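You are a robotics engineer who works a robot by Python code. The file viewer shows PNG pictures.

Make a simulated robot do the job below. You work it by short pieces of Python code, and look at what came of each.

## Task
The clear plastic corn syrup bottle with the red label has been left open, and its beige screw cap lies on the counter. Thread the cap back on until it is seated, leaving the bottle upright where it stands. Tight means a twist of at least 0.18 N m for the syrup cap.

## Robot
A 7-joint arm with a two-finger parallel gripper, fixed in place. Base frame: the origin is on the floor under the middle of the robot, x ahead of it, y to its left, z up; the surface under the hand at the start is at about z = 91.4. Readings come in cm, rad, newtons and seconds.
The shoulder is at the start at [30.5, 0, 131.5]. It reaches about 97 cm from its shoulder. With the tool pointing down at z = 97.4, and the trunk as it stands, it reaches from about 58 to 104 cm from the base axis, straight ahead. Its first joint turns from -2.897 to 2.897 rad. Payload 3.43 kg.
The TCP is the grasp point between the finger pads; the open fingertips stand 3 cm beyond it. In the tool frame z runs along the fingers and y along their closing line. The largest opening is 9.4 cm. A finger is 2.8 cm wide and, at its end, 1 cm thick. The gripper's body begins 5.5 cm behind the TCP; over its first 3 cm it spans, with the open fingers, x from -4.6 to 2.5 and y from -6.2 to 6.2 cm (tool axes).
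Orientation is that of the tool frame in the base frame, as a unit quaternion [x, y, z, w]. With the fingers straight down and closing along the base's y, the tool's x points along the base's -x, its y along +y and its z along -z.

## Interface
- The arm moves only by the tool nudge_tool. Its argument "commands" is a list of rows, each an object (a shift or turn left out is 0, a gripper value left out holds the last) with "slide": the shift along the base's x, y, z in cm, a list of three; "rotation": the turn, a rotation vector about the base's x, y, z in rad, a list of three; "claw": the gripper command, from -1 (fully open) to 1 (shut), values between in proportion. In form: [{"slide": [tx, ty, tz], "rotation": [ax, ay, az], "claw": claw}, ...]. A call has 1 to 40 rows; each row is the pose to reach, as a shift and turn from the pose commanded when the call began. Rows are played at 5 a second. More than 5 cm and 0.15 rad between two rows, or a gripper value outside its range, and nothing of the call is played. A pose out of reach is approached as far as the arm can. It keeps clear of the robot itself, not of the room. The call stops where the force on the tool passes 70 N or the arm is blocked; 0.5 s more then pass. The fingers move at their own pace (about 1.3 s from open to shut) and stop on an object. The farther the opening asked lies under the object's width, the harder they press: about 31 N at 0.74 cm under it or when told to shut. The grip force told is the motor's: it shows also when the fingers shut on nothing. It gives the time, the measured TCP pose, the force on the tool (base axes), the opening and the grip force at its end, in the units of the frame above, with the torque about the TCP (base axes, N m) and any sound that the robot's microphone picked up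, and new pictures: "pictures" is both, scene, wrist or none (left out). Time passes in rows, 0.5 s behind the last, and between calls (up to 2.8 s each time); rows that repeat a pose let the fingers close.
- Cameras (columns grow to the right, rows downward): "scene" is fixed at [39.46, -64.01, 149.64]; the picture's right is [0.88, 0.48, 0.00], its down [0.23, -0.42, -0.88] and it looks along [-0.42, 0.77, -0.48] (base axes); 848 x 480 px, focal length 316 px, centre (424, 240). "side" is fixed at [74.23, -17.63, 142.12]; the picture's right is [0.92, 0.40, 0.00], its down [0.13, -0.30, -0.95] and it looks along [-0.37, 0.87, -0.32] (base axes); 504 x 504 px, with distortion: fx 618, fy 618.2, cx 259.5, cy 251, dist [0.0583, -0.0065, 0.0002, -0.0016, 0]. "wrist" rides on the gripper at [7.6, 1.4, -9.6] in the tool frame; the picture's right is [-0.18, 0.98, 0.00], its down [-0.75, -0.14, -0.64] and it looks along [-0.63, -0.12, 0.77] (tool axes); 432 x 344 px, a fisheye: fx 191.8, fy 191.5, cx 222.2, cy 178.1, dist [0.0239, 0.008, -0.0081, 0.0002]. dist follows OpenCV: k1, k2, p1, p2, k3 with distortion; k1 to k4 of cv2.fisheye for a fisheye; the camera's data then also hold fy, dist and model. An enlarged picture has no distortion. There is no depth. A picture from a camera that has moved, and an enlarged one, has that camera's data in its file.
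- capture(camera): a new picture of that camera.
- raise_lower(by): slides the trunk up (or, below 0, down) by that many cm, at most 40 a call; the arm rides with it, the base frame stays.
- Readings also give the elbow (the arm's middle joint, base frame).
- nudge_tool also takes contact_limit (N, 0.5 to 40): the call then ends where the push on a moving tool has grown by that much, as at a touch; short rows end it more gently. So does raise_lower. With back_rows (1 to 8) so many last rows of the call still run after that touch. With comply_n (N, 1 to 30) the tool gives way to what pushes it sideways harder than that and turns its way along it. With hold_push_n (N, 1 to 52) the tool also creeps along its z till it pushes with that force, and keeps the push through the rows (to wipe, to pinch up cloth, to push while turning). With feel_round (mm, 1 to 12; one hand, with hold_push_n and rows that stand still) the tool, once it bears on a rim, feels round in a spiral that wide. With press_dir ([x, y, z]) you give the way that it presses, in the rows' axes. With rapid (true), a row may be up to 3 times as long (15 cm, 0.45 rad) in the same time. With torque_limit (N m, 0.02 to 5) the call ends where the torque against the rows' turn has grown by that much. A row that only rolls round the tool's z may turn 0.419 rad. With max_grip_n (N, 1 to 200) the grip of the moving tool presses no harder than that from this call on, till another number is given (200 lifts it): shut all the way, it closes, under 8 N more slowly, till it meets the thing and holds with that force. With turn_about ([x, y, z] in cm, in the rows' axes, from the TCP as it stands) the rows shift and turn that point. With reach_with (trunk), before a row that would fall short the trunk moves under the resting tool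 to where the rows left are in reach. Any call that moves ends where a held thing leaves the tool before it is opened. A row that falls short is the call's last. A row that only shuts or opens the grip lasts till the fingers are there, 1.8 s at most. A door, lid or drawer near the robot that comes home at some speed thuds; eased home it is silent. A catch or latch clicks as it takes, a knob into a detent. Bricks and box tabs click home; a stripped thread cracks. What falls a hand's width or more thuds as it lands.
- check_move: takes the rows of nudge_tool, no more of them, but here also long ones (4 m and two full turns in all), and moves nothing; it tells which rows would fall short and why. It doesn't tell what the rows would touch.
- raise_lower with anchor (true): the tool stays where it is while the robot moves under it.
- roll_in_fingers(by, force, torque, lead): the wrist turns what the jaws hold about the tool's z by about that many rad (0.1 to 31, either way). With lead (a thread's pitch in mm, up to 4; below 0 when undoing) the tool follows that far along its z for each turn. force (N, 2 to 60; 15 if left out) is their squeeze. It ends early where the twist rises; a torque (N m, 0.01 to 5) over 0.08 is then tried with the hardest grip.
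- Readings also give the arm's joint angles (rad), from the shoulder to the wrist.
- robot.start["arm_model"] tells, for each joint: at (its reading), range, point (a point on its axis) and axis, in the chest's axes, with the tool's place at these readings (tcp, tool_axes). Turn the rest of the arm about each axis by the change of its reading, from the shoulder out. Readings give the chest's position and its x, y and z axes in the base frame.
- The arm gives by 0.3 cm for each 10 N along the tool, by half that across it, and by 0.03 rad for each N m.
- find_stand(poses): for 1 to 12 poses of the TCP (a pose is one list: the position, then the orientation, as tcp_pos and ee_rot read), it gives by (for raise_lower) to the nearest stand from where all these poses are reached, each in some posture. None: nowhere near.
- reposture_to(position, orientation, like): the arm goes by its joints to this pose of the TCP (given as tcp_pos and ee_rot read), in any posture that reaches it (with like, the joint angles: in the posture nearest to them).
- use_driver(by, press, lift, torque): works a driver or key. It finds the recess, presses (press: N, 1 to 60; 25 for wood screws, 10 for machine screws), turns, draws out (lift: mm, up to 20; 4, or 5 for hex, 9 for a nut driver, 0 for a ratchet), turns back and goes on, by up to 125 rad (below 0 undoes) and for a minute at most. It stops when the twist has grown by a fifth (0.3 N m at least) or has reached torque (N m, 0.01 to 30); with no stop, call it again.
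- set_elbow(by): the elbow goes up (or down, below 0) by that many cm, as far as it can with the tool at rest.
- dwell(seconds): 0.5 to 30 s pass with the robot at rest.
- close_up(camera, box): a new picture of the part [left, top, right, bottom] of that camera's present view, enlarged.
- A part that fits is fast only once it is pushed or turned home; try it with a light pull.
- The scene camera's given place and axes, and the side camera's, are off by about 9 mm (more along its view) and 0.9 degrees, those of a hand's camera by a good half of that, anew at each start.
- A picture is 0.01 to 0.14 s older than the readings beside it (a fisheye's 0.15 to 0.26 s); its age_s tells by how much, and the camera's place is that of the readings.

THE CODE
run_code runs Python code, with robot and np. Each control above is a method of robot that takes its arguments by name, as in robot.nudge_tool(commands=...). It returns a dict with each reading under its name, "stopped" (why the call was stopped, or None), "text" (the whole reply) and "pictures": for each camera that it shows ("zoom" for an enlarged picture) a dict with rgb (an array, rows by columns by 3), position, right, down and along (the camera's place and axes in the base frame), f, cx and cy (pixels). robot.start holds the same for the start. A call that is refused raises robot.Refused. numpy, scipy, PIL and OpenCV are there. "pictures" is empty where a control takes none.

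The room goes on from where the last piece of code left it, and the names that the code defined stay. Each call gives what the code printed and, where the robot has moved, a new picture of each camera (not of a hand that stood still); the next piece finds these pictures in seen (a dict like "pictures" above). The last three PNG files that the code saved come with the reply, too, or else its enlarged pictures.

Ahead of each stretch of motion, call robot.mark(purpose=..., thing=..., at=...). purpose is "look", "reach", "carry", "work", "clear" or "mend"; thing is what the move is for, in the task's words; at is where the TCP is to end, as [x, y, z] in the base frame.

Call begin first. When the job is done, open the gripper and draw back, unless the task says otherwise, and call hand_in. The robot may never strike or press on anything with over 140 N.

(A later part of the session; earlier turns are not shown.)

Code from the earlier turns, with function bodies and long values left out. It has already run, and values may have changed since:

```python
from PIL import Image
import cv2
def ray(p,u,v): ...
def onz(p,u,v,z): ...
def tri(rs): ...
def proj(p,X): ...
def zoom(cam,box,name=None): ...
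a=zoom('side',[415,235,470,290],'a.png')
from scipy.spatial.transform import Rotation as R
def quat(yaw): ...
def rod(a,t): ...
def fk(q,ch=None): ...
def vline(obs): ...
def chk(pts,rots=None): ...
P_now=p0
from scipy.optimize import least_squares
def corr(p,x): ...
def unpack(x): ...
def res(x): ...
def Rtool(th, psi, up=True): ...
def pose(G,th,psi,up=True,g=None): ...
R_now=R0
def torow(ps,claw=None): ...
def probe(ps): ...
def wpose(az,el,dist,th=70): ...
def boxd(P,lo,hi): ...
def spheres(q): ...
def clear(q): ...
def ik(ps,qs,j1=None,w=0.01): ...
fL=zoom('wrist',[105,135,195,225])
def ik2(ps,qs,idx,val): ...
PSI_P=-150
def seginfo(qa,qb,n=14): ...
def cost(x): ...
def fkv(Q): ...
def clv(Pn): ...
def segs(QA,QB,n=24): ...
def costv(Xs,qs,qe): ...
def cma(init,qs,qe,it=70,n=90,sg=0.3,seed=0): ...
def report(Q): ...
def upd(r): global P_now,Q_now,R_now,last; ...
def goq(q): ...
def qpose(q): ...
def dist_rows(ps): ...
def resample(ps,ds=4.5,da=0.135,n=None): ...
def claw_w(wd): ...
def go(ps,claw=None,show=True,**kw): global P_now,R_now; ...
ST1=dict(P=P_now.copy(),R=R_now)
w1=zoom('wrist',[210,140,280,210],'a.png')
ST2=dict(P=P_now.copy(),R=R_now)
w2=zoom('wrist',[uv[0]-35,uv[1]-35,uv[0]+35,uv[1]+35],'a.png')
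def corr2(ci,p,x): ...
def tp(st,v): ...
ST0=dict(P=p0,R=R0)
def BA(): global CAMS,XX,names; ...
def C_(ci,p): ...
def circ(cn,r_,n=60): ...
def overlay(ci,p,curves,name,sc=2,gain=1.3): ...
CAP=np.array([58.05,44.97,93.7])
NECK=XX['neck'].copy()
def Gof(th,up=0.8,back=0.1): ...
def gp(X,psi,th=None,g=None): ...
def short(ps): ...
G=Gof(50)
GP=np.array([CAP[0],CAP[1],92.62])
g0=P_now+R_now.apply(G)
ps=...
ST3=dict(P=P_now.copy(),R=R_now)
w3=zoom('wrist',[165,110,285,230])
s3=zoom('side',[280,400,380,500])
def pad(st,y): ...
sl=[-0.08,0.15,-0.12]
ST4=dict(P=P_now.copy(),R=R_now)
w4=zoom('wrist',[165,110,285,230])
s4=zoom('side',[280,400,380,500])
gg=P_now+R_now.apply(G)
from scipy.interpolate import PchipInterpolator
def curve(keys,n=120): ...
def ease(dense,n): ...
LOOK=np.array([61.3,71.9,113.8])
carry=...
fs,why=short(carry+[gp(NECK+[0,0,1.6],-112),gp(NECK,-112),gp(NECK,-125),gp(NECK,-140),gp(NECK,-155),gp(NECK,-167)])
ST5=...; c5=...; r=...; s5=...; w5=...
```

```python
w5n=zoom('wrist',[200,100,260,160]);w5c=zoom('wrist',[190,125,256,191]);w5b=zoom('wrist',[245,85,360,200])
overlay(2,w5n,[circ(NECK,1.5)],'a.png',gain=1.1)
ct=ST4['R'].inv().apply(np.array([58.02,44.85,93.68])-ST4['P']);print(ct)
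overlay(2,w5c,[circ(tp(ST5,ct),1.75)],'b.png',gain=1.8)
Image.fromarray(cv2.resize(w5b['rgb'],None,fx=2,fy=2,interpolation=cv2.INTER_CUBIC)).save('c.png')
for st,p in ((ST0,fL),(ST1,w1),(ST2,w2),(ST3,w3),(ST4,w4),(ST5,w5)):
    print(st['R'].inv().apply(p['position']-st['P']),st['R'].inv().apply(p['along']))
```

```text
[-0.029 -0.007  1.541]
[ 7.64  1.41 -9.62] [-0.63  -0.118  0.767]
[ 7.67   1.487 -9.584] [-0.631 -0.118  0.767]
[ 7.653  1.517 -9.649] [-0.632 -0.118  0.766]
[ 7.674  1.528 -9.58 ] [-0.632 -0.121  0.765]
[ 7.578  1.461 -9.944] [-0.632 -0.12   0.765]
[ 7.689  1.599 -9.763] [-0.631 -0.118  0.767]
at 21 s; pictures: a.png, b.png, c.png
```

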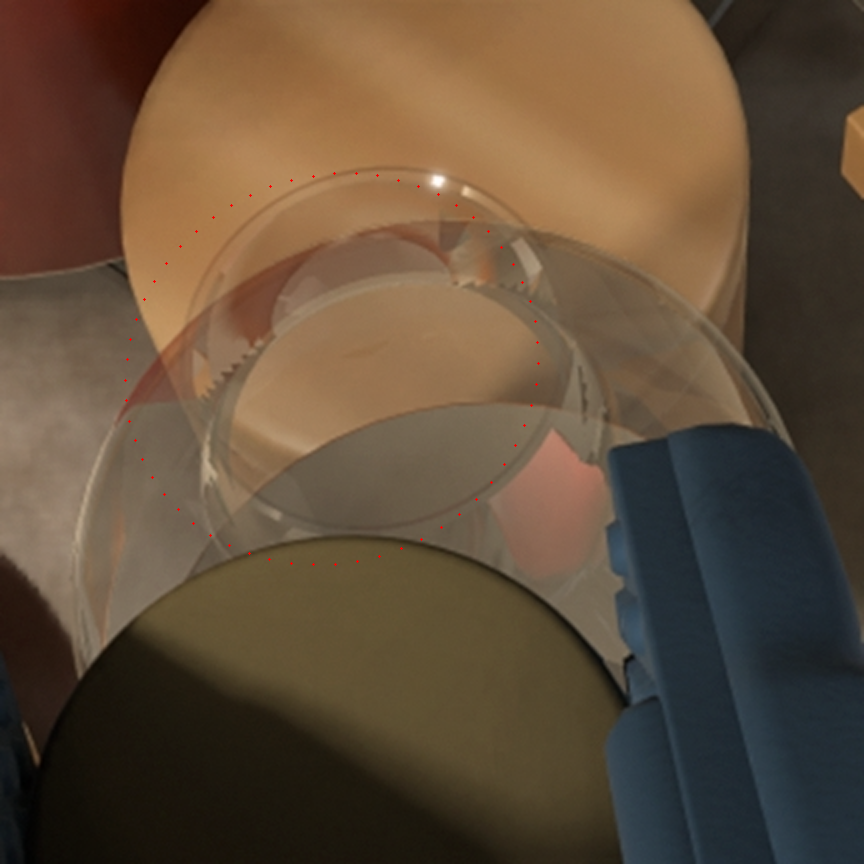

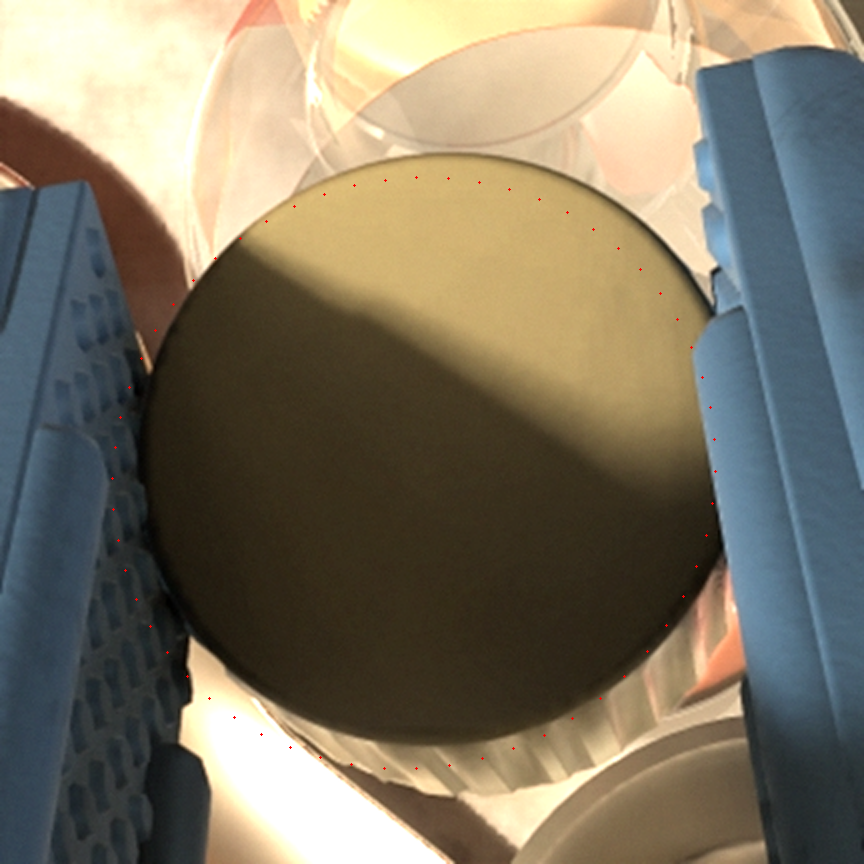

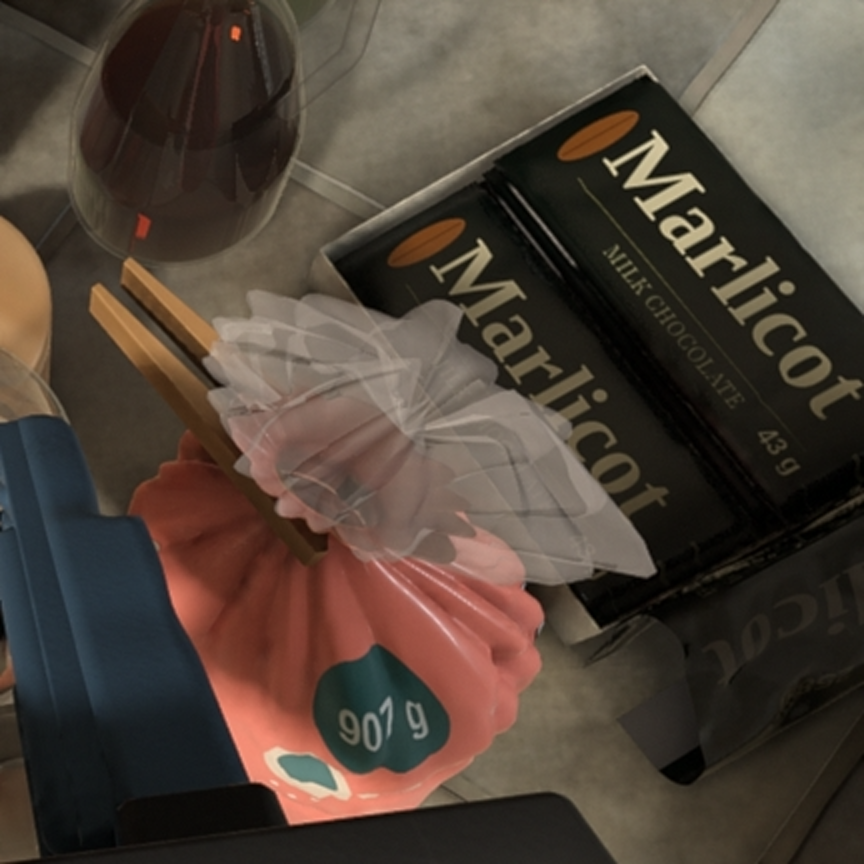

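```python
s5c=zoom('side',[398,222,458,282])
def h2(pts): return (np.array(pts,float)+.5)/2-.5
def cres(ci,p,pts,cn,r_,nrm=np.array([0,0,1.])):
    # angular distance of edge points from a projected circle
    e1=np.cross(nrm,[0,1,0]);e1/=np.linalg.norm(e1);e2=np.cross(nrm,e1);t=np.linspace(0,2*np.pi,721)
    uv=proj(C_(ci,p),np.array(cn)+r_*(np.outer(np.cos(t),e1)+np.outer(np.sin(t),e2)))
    out=[]
    for q in pts:
        i=np.argmin(np.linalg.norm(uv[:-1]-q,axis=1));tg=uv[i+1]-uv[i];tg/=np.linalg.norm(tg);dv=q-uv[i];out.append((dv[0]*tg[1]-dv[1]*tg[0])/p['f']*np.linalg.norm(cn-p['position']))
    return np.array(out)
nw=h2([(390,166),(300,188),(240,230),(200,295),(188,345),(470,187),(520,228),(555,295),(280,515),(355,531),(450,510),(520,460)])
ns=np.array([(157,134),(334,152),(245,118),(250,170)],float)
s=least_squares(lambda x:np.r_[cres(2,w5n,nw,x[:3],x[3]),cres(0,a,ns,x[:3],x[3])],np.r_[NECK,1.4],diff_step=1e-4);print('neck',s.x,s.fun)
s=least_squares(lambda x:cres(2,w5n,nw,np.r_[x[:2],111.45],x[2]),np.r_[NECK[:2],1.4],diff_step=1e-4);print('neck wrist only',s.x);NW=np.r_[s.x[:2],111.45]
cw=h2([(450,152),(300,195),(240,240),(175,325),(140,450),(160,575),(230,675),(330,730),(430,745),(560,720),(660,650),(715,560),(710,310),(640,220),(560,172)])
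for zz in (114.8,115,115.2):
    s=least_squares(lambda x:cres(2,w5c,cw,np.r_[x[:2],zz],x[2]),np.r_[61.2,72,1.75],diff_step=1e-4);print('cap top',zz,s.x,np.abs(s.fun).max())
    if zz==115: CW=np.r_[s.x[:2],zz]
print(w3['position'],w4['position'],w5['position'])
print('cap top z by camera rise',93.7+w5['position'][2]-w4['position'][2])
overlay(0,s5c,[circ(NW,1.4),circ(CW-[0,0,2.15],1.8),circ(CW,1.8)],'a.png',gain=1.6)
overlay(2,w5c,[circ(CW,1.75),circ(CW-[0,0,2.15],1.8)],'b.png',gain=1.5)
overlay(1,c5,[circ(NW,1.4),circ(CW-[0,0,2.15],1.8)],'c.png',gain=1.5)
print('plume tip',tri([ray(C_(2,w5b),327,287),ray(C_(0,s5),480,245)]))
print('plume left pts',[onz(C_(2,w5b),u/2,v/2,z_) for u,v,z_ in [(205,360,111),(235,465,110.5),(340,545,110.5),(540,585,112),(250,292,113)]])
print('plume side left',tri([ray(C_(2,w5b),117,232),ray(C_(0,s5),370,365)]))
print('clip',onz(C_(2,w5b),47,143,107.8))
```

```text
neck [ 64.662  74.861 111.604   1.387] [-0.059 -0.023 -0.004  0.043  0.065 -0.046 -0.017  0.011  0.057  0.062
  0.052  0.013 -0.212  0.086  0.064 -0.068]
neck wrist only [64.764 74.931  1.38 ]
cap top 114.8 [61.274 71.941  1.781] 0.01692120256940462
cap top 115 [61.246 71.884  1.755] 0.016667912839202173
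cap top 115.2 [61.219 71.827  1.729] 0.01641447589693989
[ 55.61  41.64 106.97] [ 55.31  41.63 106.88] [ 59.63  68.14 128.18]
cap top z by camera rise 115.0
plume tip (array([ 68.406,  64.31 , 114.511]), [np.float64(1.140422695937849), np.float64(1.1404226959378791)])
plume left pts [array([ 68.236,  70.928, 111.   ]), array([ 67.18 ,  69.475, 110.5  ]), array([ 66.987,  67.27 , 110.5  ]), array([ 67.478,  64.69 , 112.   ]), array([ 68.499,  70.69 , 113.   ])]
plume side left (array([ 67.076,  69.457, 109.922]), [np.float64(0.3401313176788381), np.float64(0.34013131767882054)])
clip [ 69.966  74.266 107.8  ]
at 21 s; pictures: a.png, b.png, c.png
```

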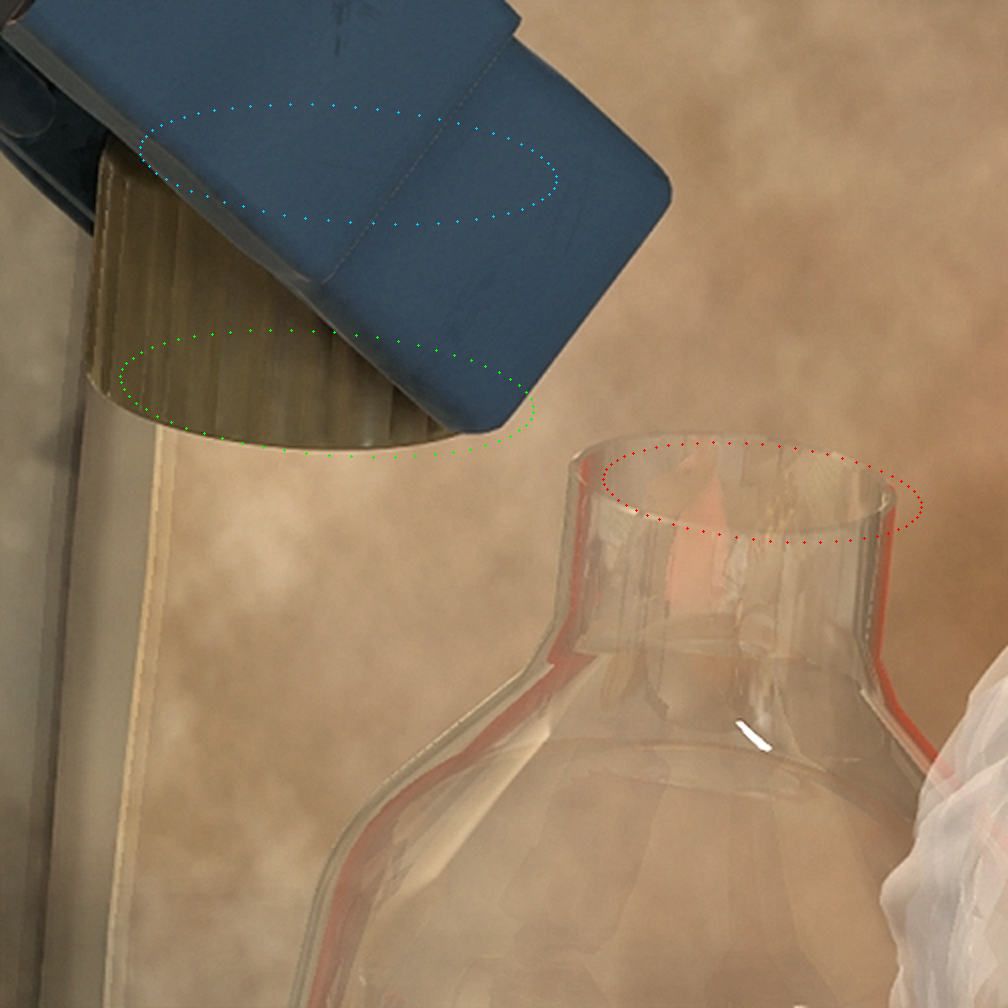

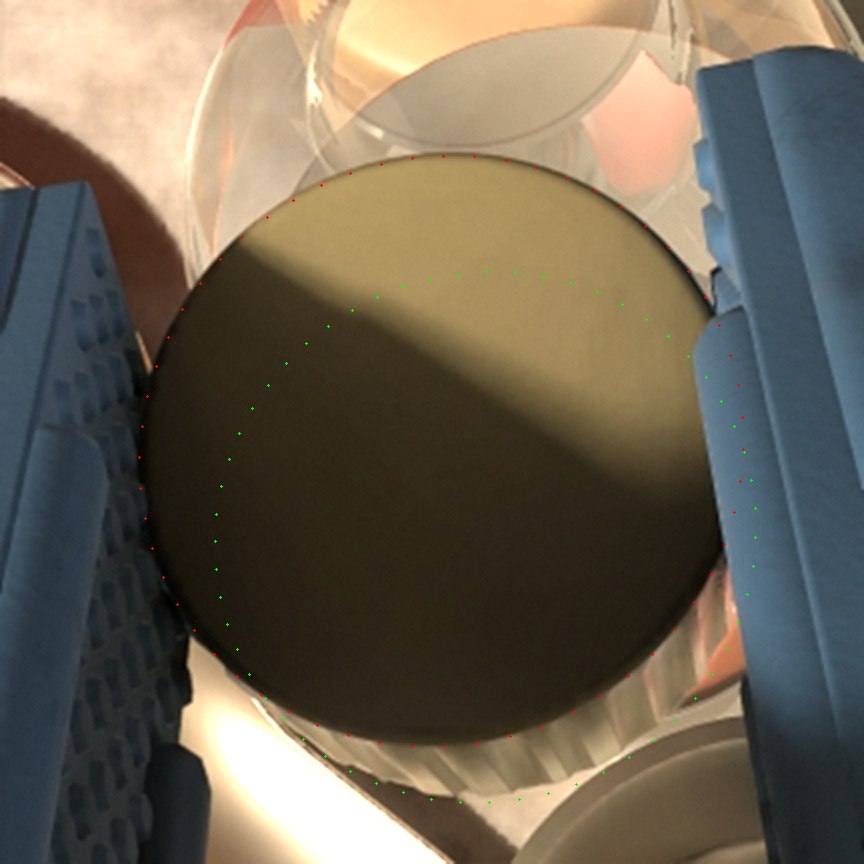

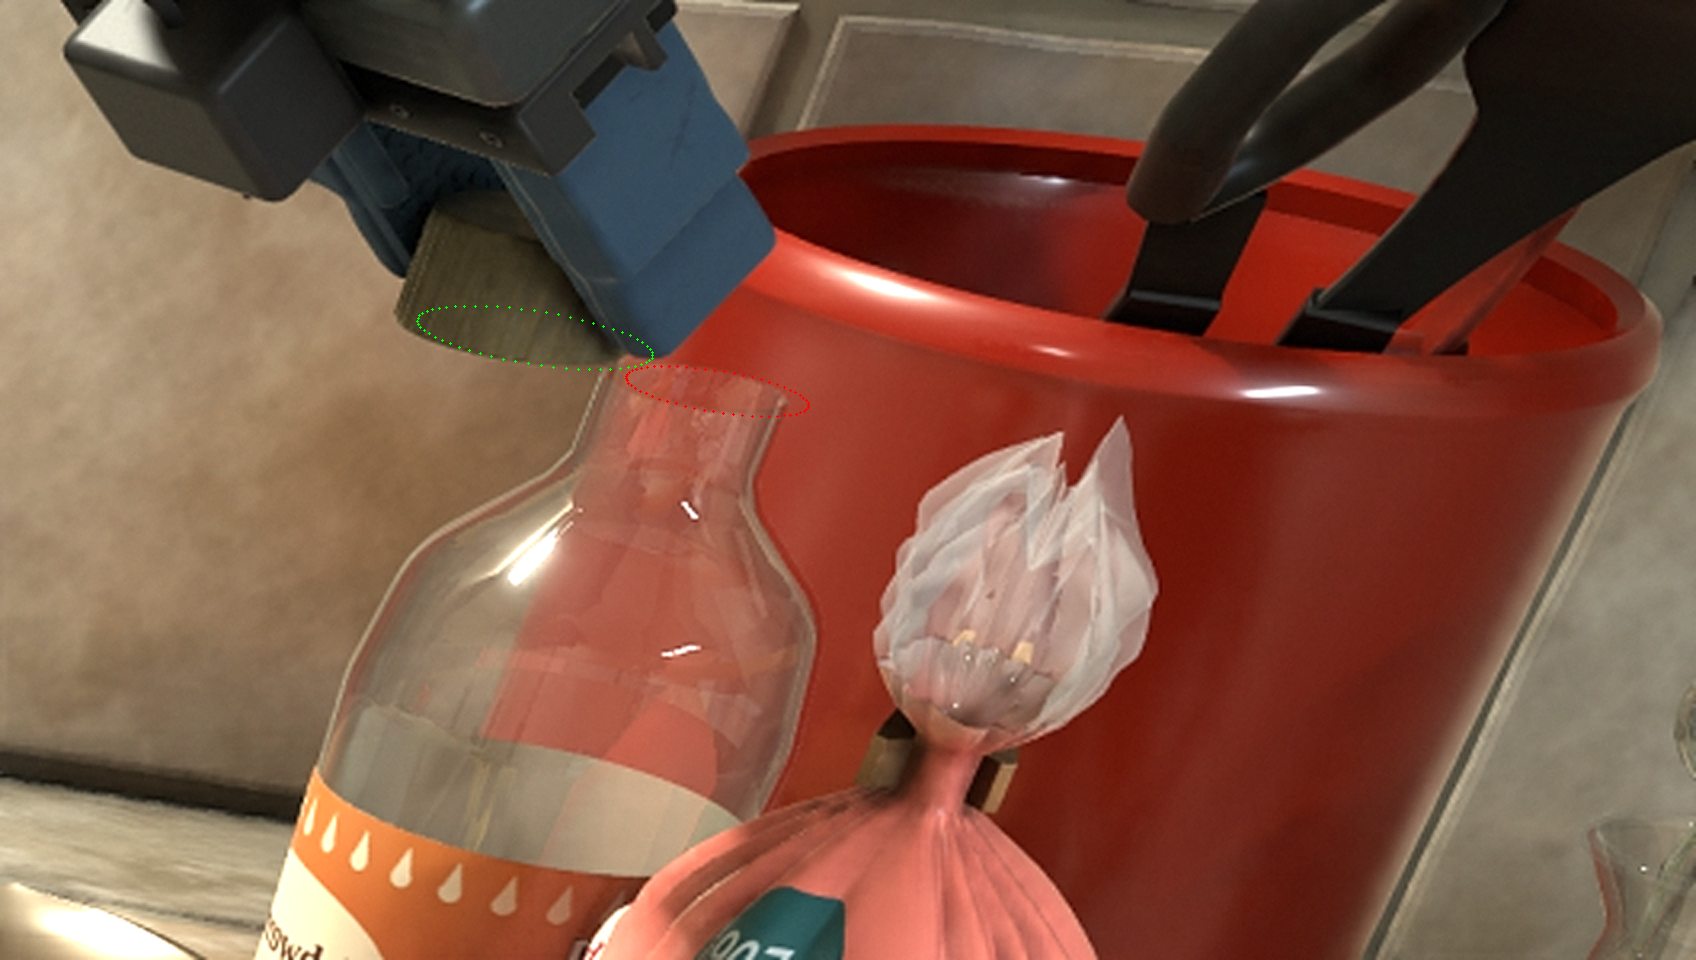

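```python
CT=ST5['R'].inv().apply(CW-w5['position'])+np.array([7.65,1.48,-9.65]);print('cap top in tool',CT);CT[1]=0
UP=ST4['R'].inv().apply([0,0,1]);print('cap axis now',R_now.apply(UP))
def psi_now():
    z=R_now.apply([0,0,-1]);return np.degrees(np.arctan2(z[1],z[0]))
def rel(shift,yaw,claw=None,tilt=None):
    # row that shifts the cap and turns it about its own axis
    Rr=R.from_rotvec([0,0,np.radians(yaw)])
    if tilt is not None: Rr=Rr*R.from_rotvec(tilt)
    v=R_now.apply(CT);row={'slide':(np.array(shift)+v-Rr.apply(v)).tolist(),'rotation':Rr.as_rotvec().tolist()}
    if claw is not None: row['claw']=float(claw)
    return row
dxy=(NW-CW)[:2];print(dxy,psi_now())
for tgt in (-110,-113,-116,-120):
    dy=tgt-psi_now()
    over=[rel([*(dxy*s_),-0.9*s_**2],dy*s_) for s_ in (.08,.25,.45,.65,.82,.94,1)]
    more=[rel([*dxy,-2],dy),rel([*dxy,-3],dy)]+[rel([*dxy,-3],dy-k) for k in np.arange(6,tgt+169,6)]
    t=robot.check_move(commands=over+more)['text'];print(tgt,t)
    if 'every' in t: break
if 'every' in t:
    robot.mark(purpose='carry',thing='the beige screw cap',at=(P_now+more[0]['slide']).tolist())
    r=upd(robot.nudge_tool(commands=over));print(r['text']);print(P_now+R_now.apply(CT),R_now.apply(UP),psi_now())
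    ST6=dict(P=P_now.copy(),R=R_now)
    w6=zoom('wrist',[165,110,285,230],'a.png');s6=zoom('side',[410,222,470,282]);c6=zoom('scene',[650,170,700,205])
    overlay(0,s6,[],'b.png',gain=1.7);overlay(1,c6,[],'c.png',sc=1,gain=1.6)
```

```text
cap top in tool [-0.005  0.046  1.738]
cap axis now [ 0.006 -0.001  1.   ]
[3.518 3.047] -134.62229581673174
-110 every row is in reach
clock: 24.3
tcp_pos: [64.3, 73.83, 115.04]
ee_rot: [0.743, 0.52, 0.345, -0.243]
force: [0.5, 0.1, 0.7]
torque: [0.02, -0.03, -0.05]
width: 3.51
gripper_force: 30.9
joint angles: [-1.731, 1.485, 1.531, 1.299, 2.36, 1.012, -0.988]
elbow: [27.96, 40.46, 128.19]
joints allow a turn about the tool's z of: [1.571, -1.222]
trunk travel left (down, up): [-43.0, 6.0]
chest position: [30.64, 0.04, 131.46]
chest axes: [[1.0, 0.0, -0.0012], [0.0, 1.0, -0.0015], [0.0012, 0.0015, 1.0]]
[ 64.75   75.077 113.917] [0.004 0.003 1.   ] -109.8542873315687
at 24 s; pictures: scene, wrist, side, a.png, b.png, c.png
```

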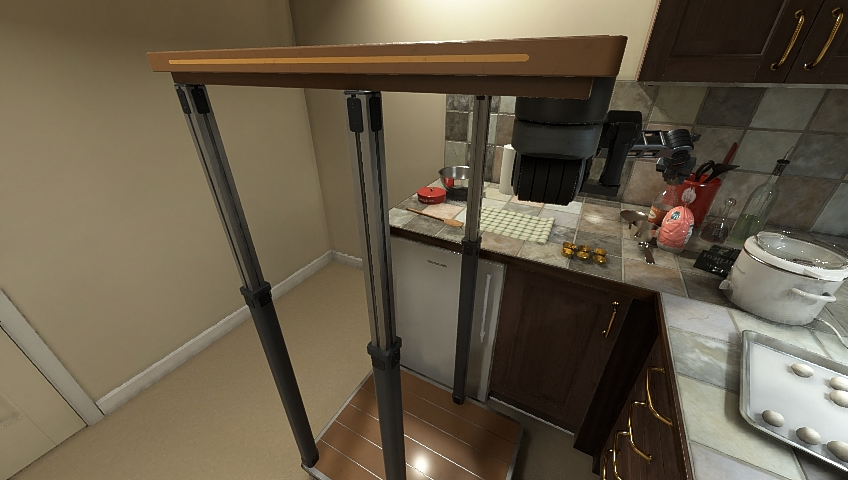

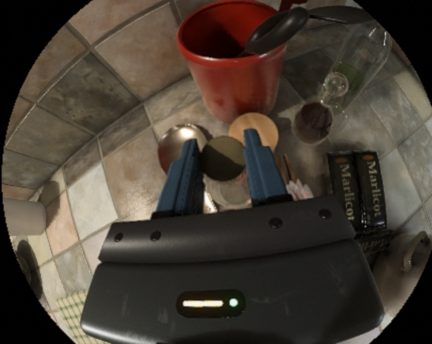

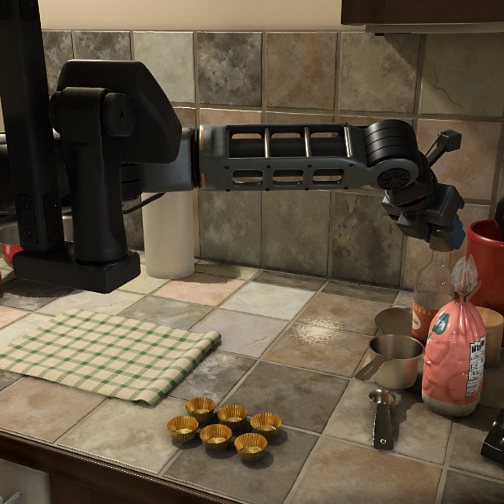

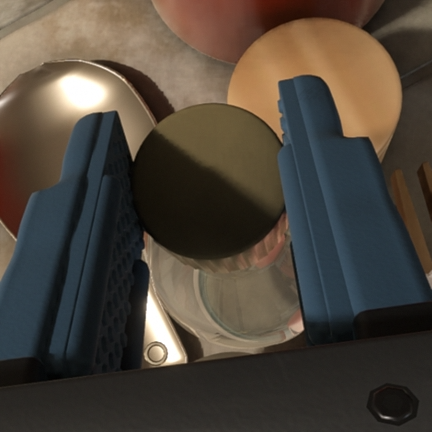

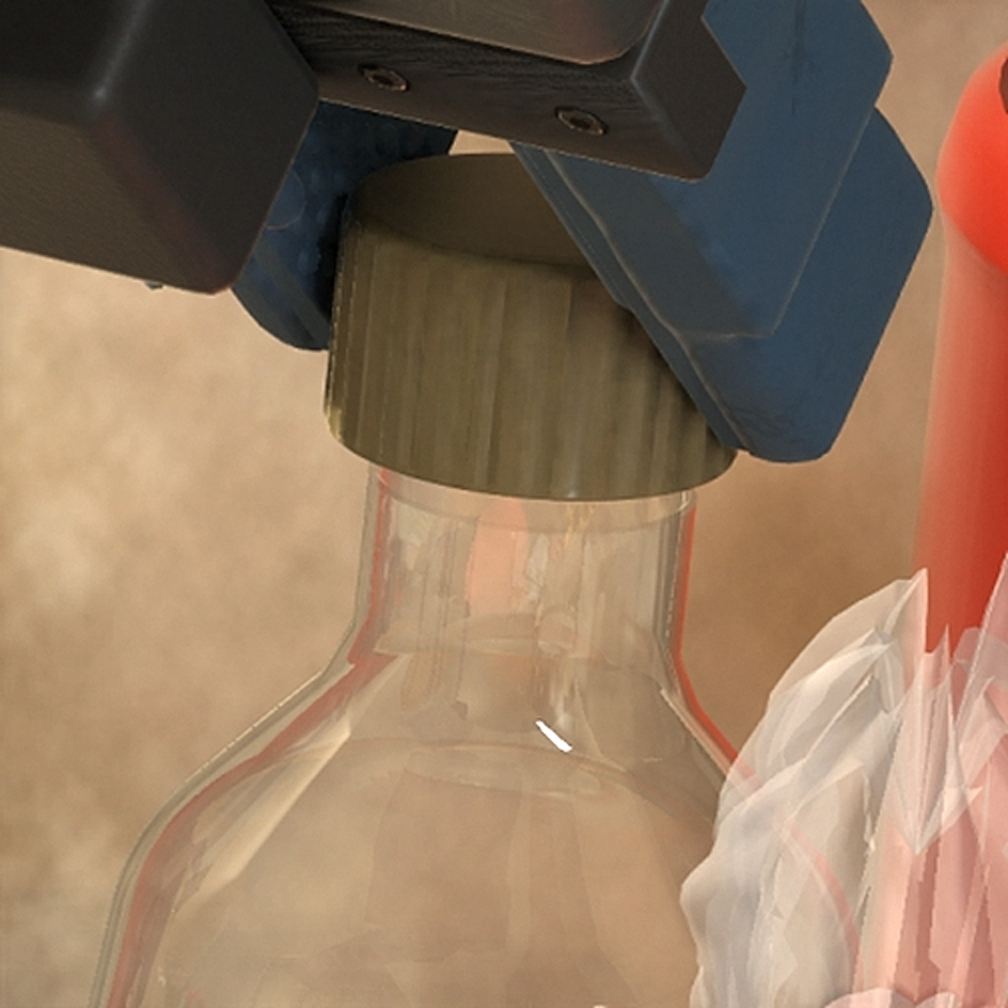

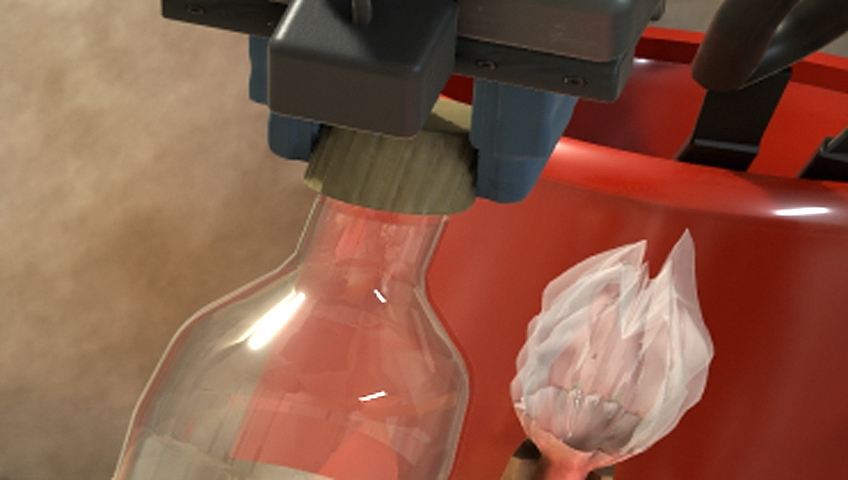

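```python
sh5=h2([(78,560),(95,470),(160,360),(240,290),(330,242),(450,220),(560,235),(660,280),(745,360),(790,440),(78,660)])
for zz in (104.5,105.2,106):
    s=least_squares(lambda x:cres(2,w5n,sh5,np.r_[x[:2],zz],x[2]),np.r_[NW[:2],3.7],diff_step=1e-4);print(zz,s.x,np.abs(s.fun).max())
    if zz==105.2: SHD=s.x
w6b=zoom('wrist',[195,150,265,220])
overlay(2,w6b,[circ([SHD[0],SHD[1],105.2],SHD[2],120)],'a.png',gain=1.5)
print('cap by camera',w6['position']+R_now.apply(CT-np.array([7.65,1.48,-9.65])))
lab0=zoom('side',[400,280,470,350],'b.png');labc0=zoom('scene',[640,195,690,230],'c.png')
```

```text
104.5 [65.483 75.806  3.681] 0.03300534020881114
105.2 [65.306 75.58   3.573] 0.03202878597585874
106 [65.103 75.322  3.449] 0.03091460228445569
cap by camera [ 64.522  75.02  114.033]
at 24 s; pictures: a.png, b.png, c.png
```

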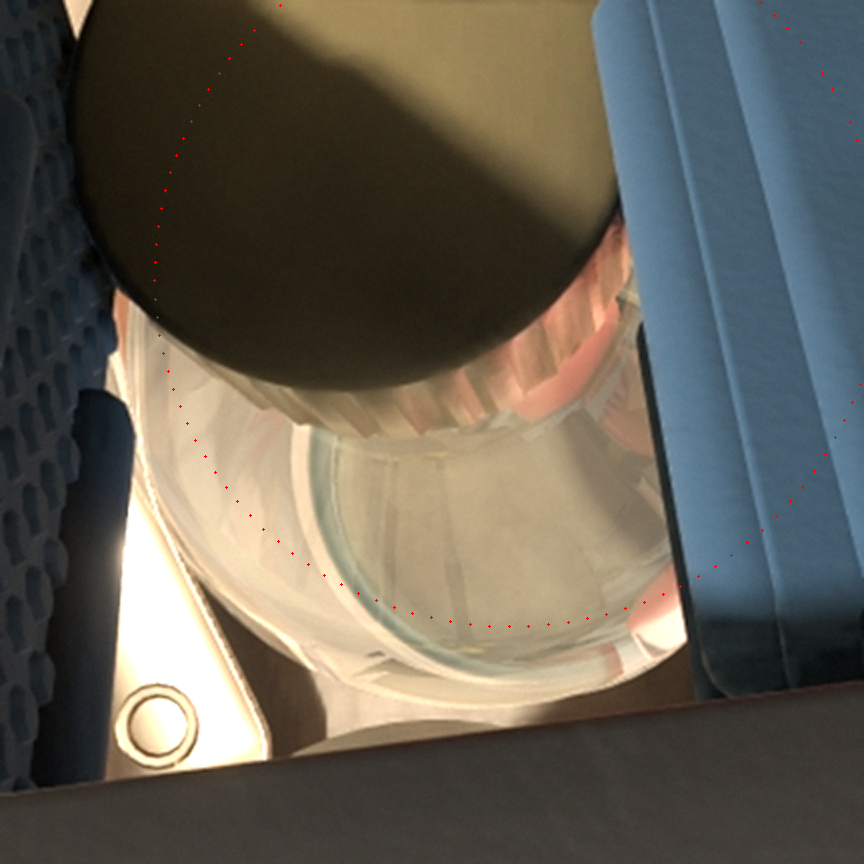

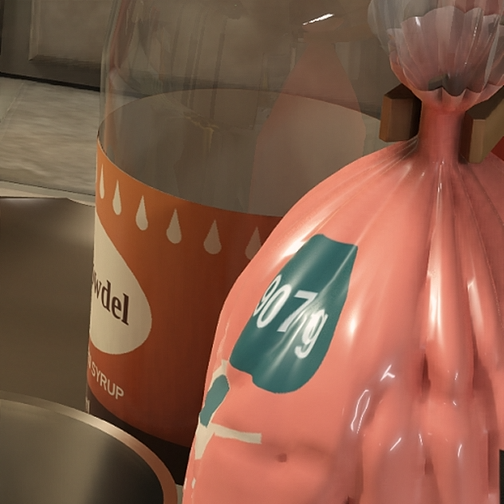

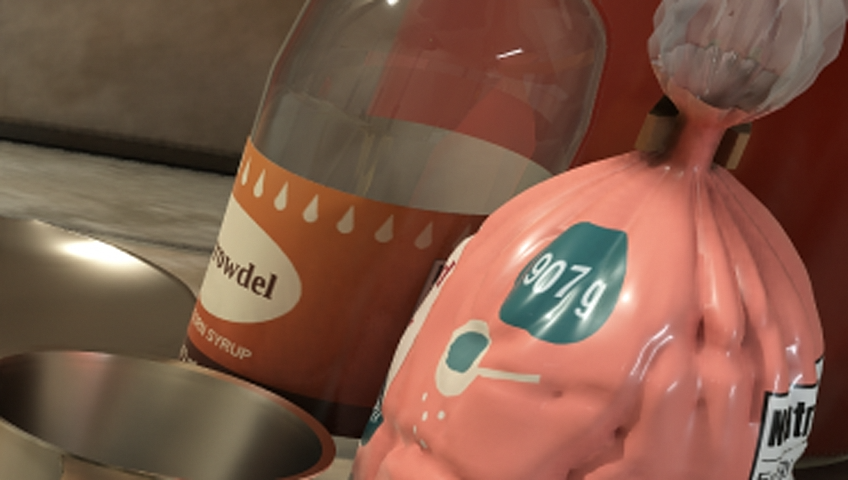

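```python
PROF=[(-2.45,2.28),(-3.1,2.82),(-3.7,3.12),(-4.5,3.3),(-5.3,3.37),(-8,3.38),(-11,3.38),(-14,3.38),(-17,3.38),(-19.5,3.35)]
def silres(p,pts,xy,dr=0):
    uv=np.concatenate([proj(C_(2,p),circ([*xy,111.45+dz],r_+dr,180)) for dz,r_ in PROF]).astype(np.float32)
    hull=cv2.convexHull(uv);return np.array([cv2.pointPolygonTest(hull,tuple(map(float,q)),True) for q in pts])
sh6=h2([(116,300),(122,370),(137,440),(165,515),(205,580),(260,635),(320,675),(400,700),(480,708),(560,697),(630,675),(680,642)])
for p,pts in ((w5n,sh5),(w6b,sh6)):
    s=least_squares(lambda x:silres(p,pts,x),NW[:2],diff_step=3e-4);print(s.x,s.fun.round(1))
    s=least_squares(lambda x:silres(p,pts,x[:2],x[2]-50),[*NW[:2],50],diff_step=3e-4);print(s.x,s.fun.round(1))
w6c=zoom('wrist',[190,125,256,191])
s=least_squares(lambda x:cres(2,w6c,cw,np.r_[x[:2],w6c['position'][2]-13.18],x[2]),np.r_[64.7,75,1.75],diff_step=1e-4);print('cap',s.x)
Image.fromarray(w6c['rgb']).save('a.png')
```

```text
[64.699 74.802] [-0.8 -1.8 -0.7  1.7  1.4  0.8 -0.3 -1.  -1.9 -1.7 -2.5]
[64.658 74.75  50.05 ] [ 0.8 -0.9 -0.9  1.1  0.5  0.1 -0.5 -0.4 -0.2  0.5 -0.2]
[64.645 74.929] [ 3.6  5.1  5.   2.  -2.1 -4.3 -6.4 -5.8 -2.3  6.7  9.9 10.8]
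[64.216 74.726 49.594] [-4.9  0.6  3.9  3.9  1.4 -0.6 -3.4 -4.6 -1.7  4.9  3.2 -0.5]
cap [64.572 75.002  1.753]
at 24 s; pictures: a.png
```

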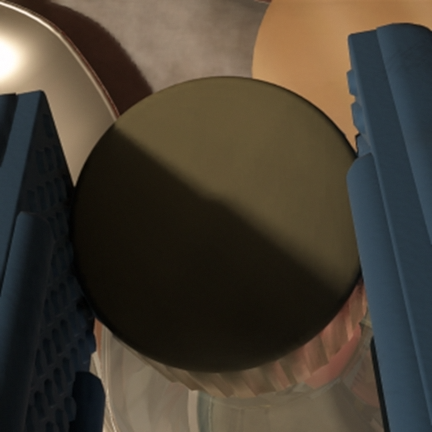

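```python
robot.mark(purpose='carry',thing='the beige screw cap',at=(P_now+[0,0,-1.8]).tolist())
rows_=[{'slide':[0.03,-0.04,-z_]} for z_ in np.arange(0.15,2.56,0.15)]
r=upd(robot.nudge_tool(commands=rows_,contact_limit=4));print(r['stopped']);print(r['text']);print(P_now+R_now.apply(CT),R_now.apply(UP),psi_now())
def look():
    global sN,lab
    sN=zoom('side',[410,222,470,282]);lab=zoom('side',[400,280,470,350])
    overlay(0,sN,[],'a.png',gain=1.7)
    Image.fromarray(np.hstack([lab0['rgb'][:,:330],lab['rgb'][:,:330]])).save('b.png')
    tpl=cv2.cvtColor(lab0['rgb'][185:262,128:228],cv2.COLOR_RGB2GRAY);m=cv2.matchTemplate(cv2.cvtColor(lab['rgb'],cv2.COLOR_RGB2GRAY),tpl,cv2.TM_CCOEFF_NORMED);_,mx,_,lc=cv2.minMaxLoc(m)
    print('label shift px',lc[0]-128,lc[1]-185,round(mx,2))
look()
```

```text
stopped in row 16: the force on the tool changed by as much as was asked; the commanded pose now lies on the row's line, as far along as the tool got
clock: 28.1
tcp_pos: [64.41, 73.82, 113.23]
ee_rot: [0.743, 0.519, 0.346, -0.242]
force: [0.3, -0.1, 1.6]
torque: [0.05, 0.03, 0.01]
width: 3.51
gripper_force: 31.0
joint angles: [-1.726, 1.459, 1.541, 1.29, 2.388, 0.995, -0.998]
elbow: [28.2, 40.31, 127.44]
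joints allow a turn about the tool's z of: [1.396, -1.047]
trunk travel left (down, up): [-43.1, 5.9]
chest position: [30.63, 0.03, 131.46]
chest axes: [[1.0, 0.0, -0.0012], [0.0, 1.0, -0.0015], [0.0012, 0.0015, 1.0]]
stopped in row 16: the force on the tool changed by as much as was asked; the commanded pose now lies on the row's line, as far along as the tool got
[ 64.866  75.066 112.108] [0.002 0.003 1.   ] -110.09516260205146
label shift px 3 0 0.99
at 28 s; pictures: scene, wrist, side, a.png, b.png
```

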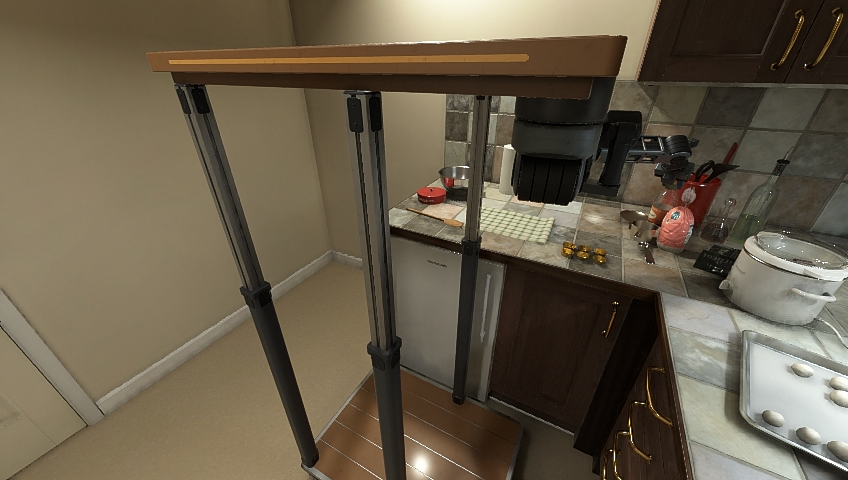

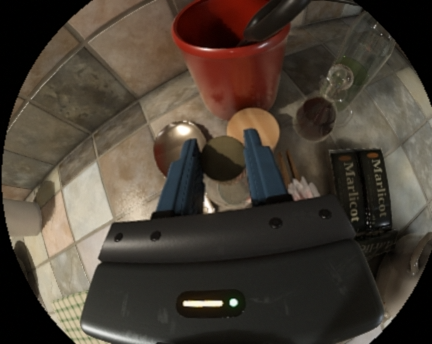

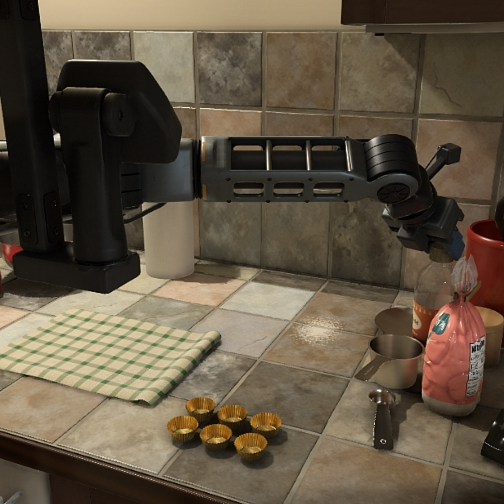

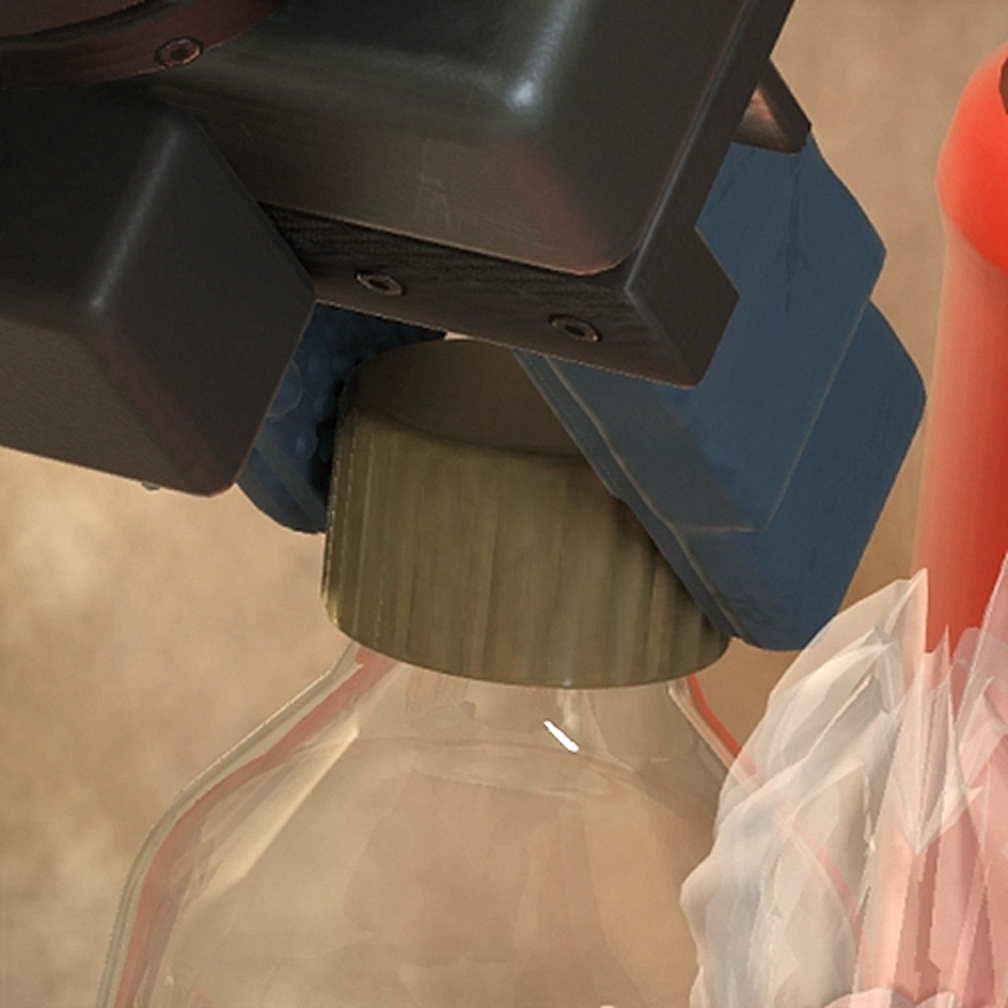

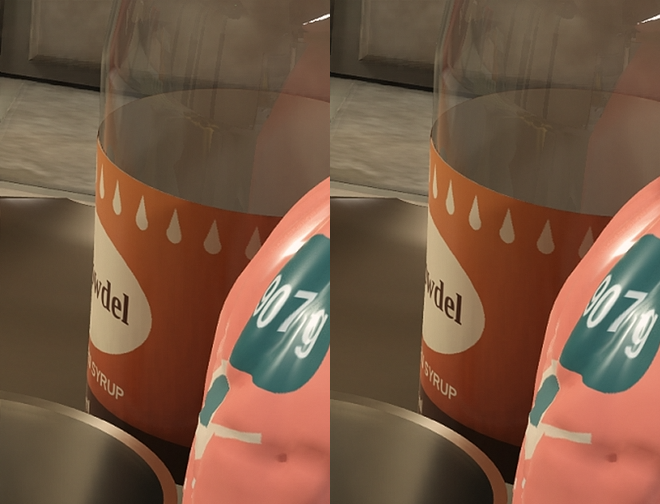

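```python
def stroke_rows(ang,n=9,shift=(0,0,0),claw=None):
    s_=np.linspace(0,1,n+1)[1:];s_=0.6*s_+0.4*(3*s_**2-2*s_**3)
    return [rel(np.array(shift)*v,ang*v,claw) for v in s_]
rows_=stroke_rows(-57,shift=(-0.05,0,0));print(robot.check_move(commands=rows_)['text'])
robot.mark(purpose='work',thing='the beige screw cap',at=(P_now+rows_[-1]['slide']).tolist())
ps0=psi_now()
r=upd(robot.nudge_tool(commands=rows_,hold_push_n=5,press_dir=[0,0,-1],torque_limit=0.3));print(r['stopped']);print(r['text']);print(P_now+R_now.apply(CT),R_now.apply(UP),psi_now())
TURNED=ps0-psi_now()
look();wN=zoom('wrist',[190,125,256,191],'c.png')
```

```text
every row is in reach
None
clock: 30.4
tcp_pos: [63.31, 74.89, 113.13]
ee_rot: [0.9, 0.102, 0.42, -0.046]
force: [-0.5, -0.7, 6.0]
torque: [-0.05, 0.0, -0.03]
width: 3.51
gripper_force: 30.8
joint angles: [-1.679, 1.401, 1.309, 0.768, 1.232, 0.998, 0.894]
elbow: [29.69, 40.16, 125.71]
joints allow a turn about the tool's z of: [0.349, -4.014]
trunk travel left (down, up): [-43.1, 5.9]
chest position: [30.62, 0.02, 131.47]
chest axes: [[1.0, 0.0, -0.001], [0.0, 1.0, -0.0013], [0.001, 0.0013, 1.0]]
[ 64.606  75.182 112.009] [0.002 0.003 1.   ] -167.28372832327997
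label shift px -16 -7 0.87
at 30 s; pictures: scene, wrist, side, a.png, b.png, c.png
```

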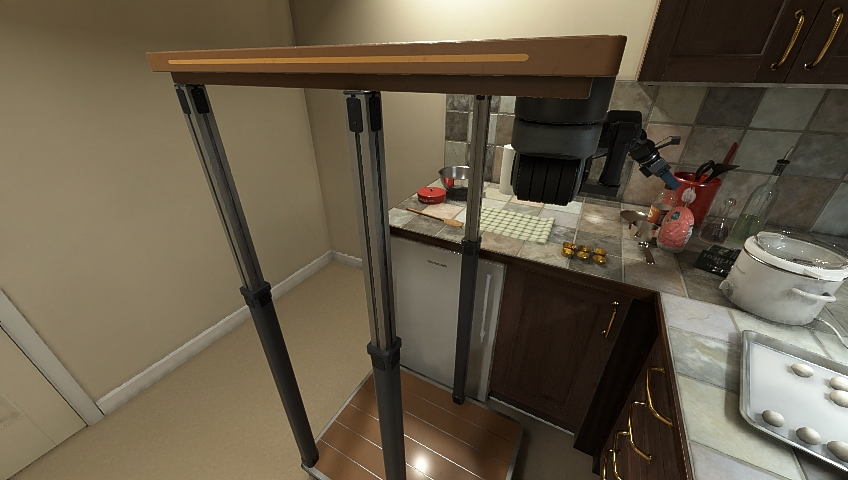

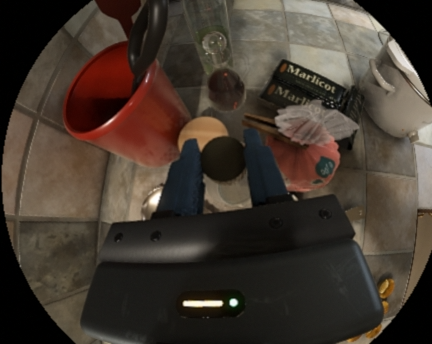

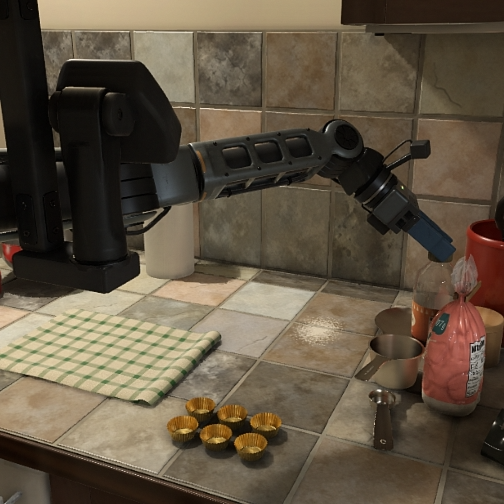

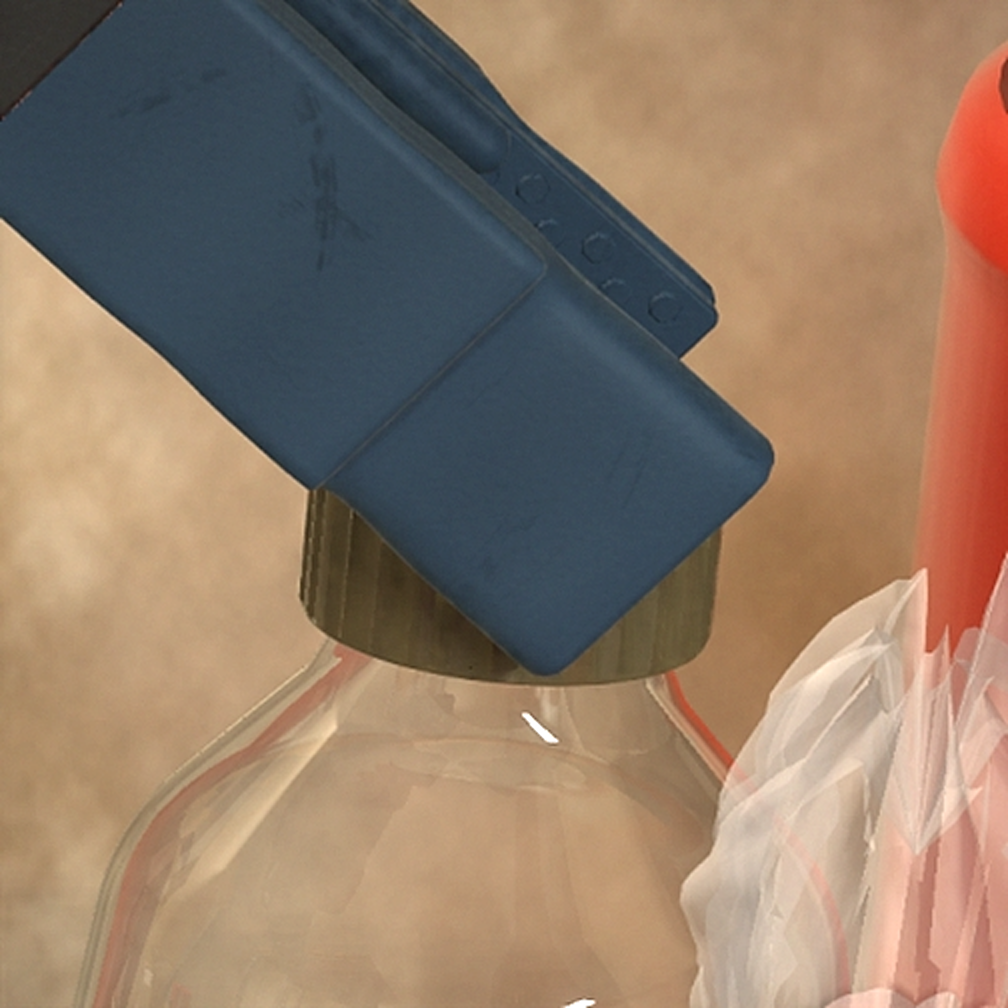

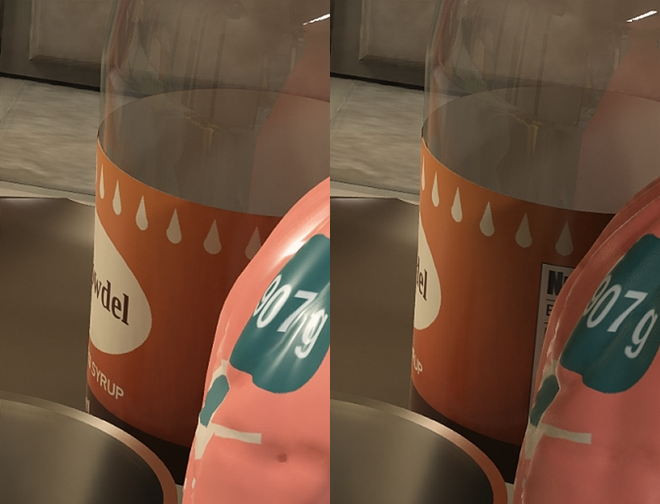

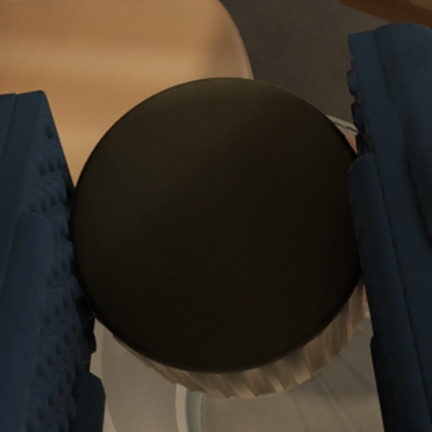

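```python
def state(r):
    v=R_now.apply(CT);Fv=np.array(r['force']);tz=r['torque'][2]-np.cross(v,Fv)[2]
    print('stop:',r['stopped'],'| t',r['clock'],'cap',P_now+v,'psi',round(psi_now(),1),'F',Fv,'T',r['torque'],'twist',round(tz,3),'w',r['width'],[l for l in r['text'].split('\n') if 'sound' in l or 'heard' in l])
def regrip(dz=0,dxy=(0,0),to=-110):
    ang=to-psi_now()
    rows_=[{'claw':claw_w(4.5)}]+stroke_rows(ang,9,(*dxy,dz))
    rows_.append(dict(rows_[-1],claw=1))
    t=robot.check_move(commands=rows_)['text']
    if 'every' not in t: print(t);return None
    robot.mark(purpose='work',thing='the beige screw cap',at=(P_now+rows_[-1]['slide']).tolist())
    r=upd(robot.nudge_tool(commands=rows_));state(r);return r
r=regrip(dxy=(-0.08,0.08))
look();wN=zoom('wrist',[190,125,256,191],'c.png')
```

```text
stop: None | t 34.8 cap [ 64.679  75.031 111.92 ] psi -109.7 F [0.2 0.1 1.1] T [-0.06, -0.01, 0.0] twist 0.205 w 3.48 []
label shift px -15 -8 0.88
at 35 s; pictures: scene, wrist, side, a.png, b.png, c.png
```

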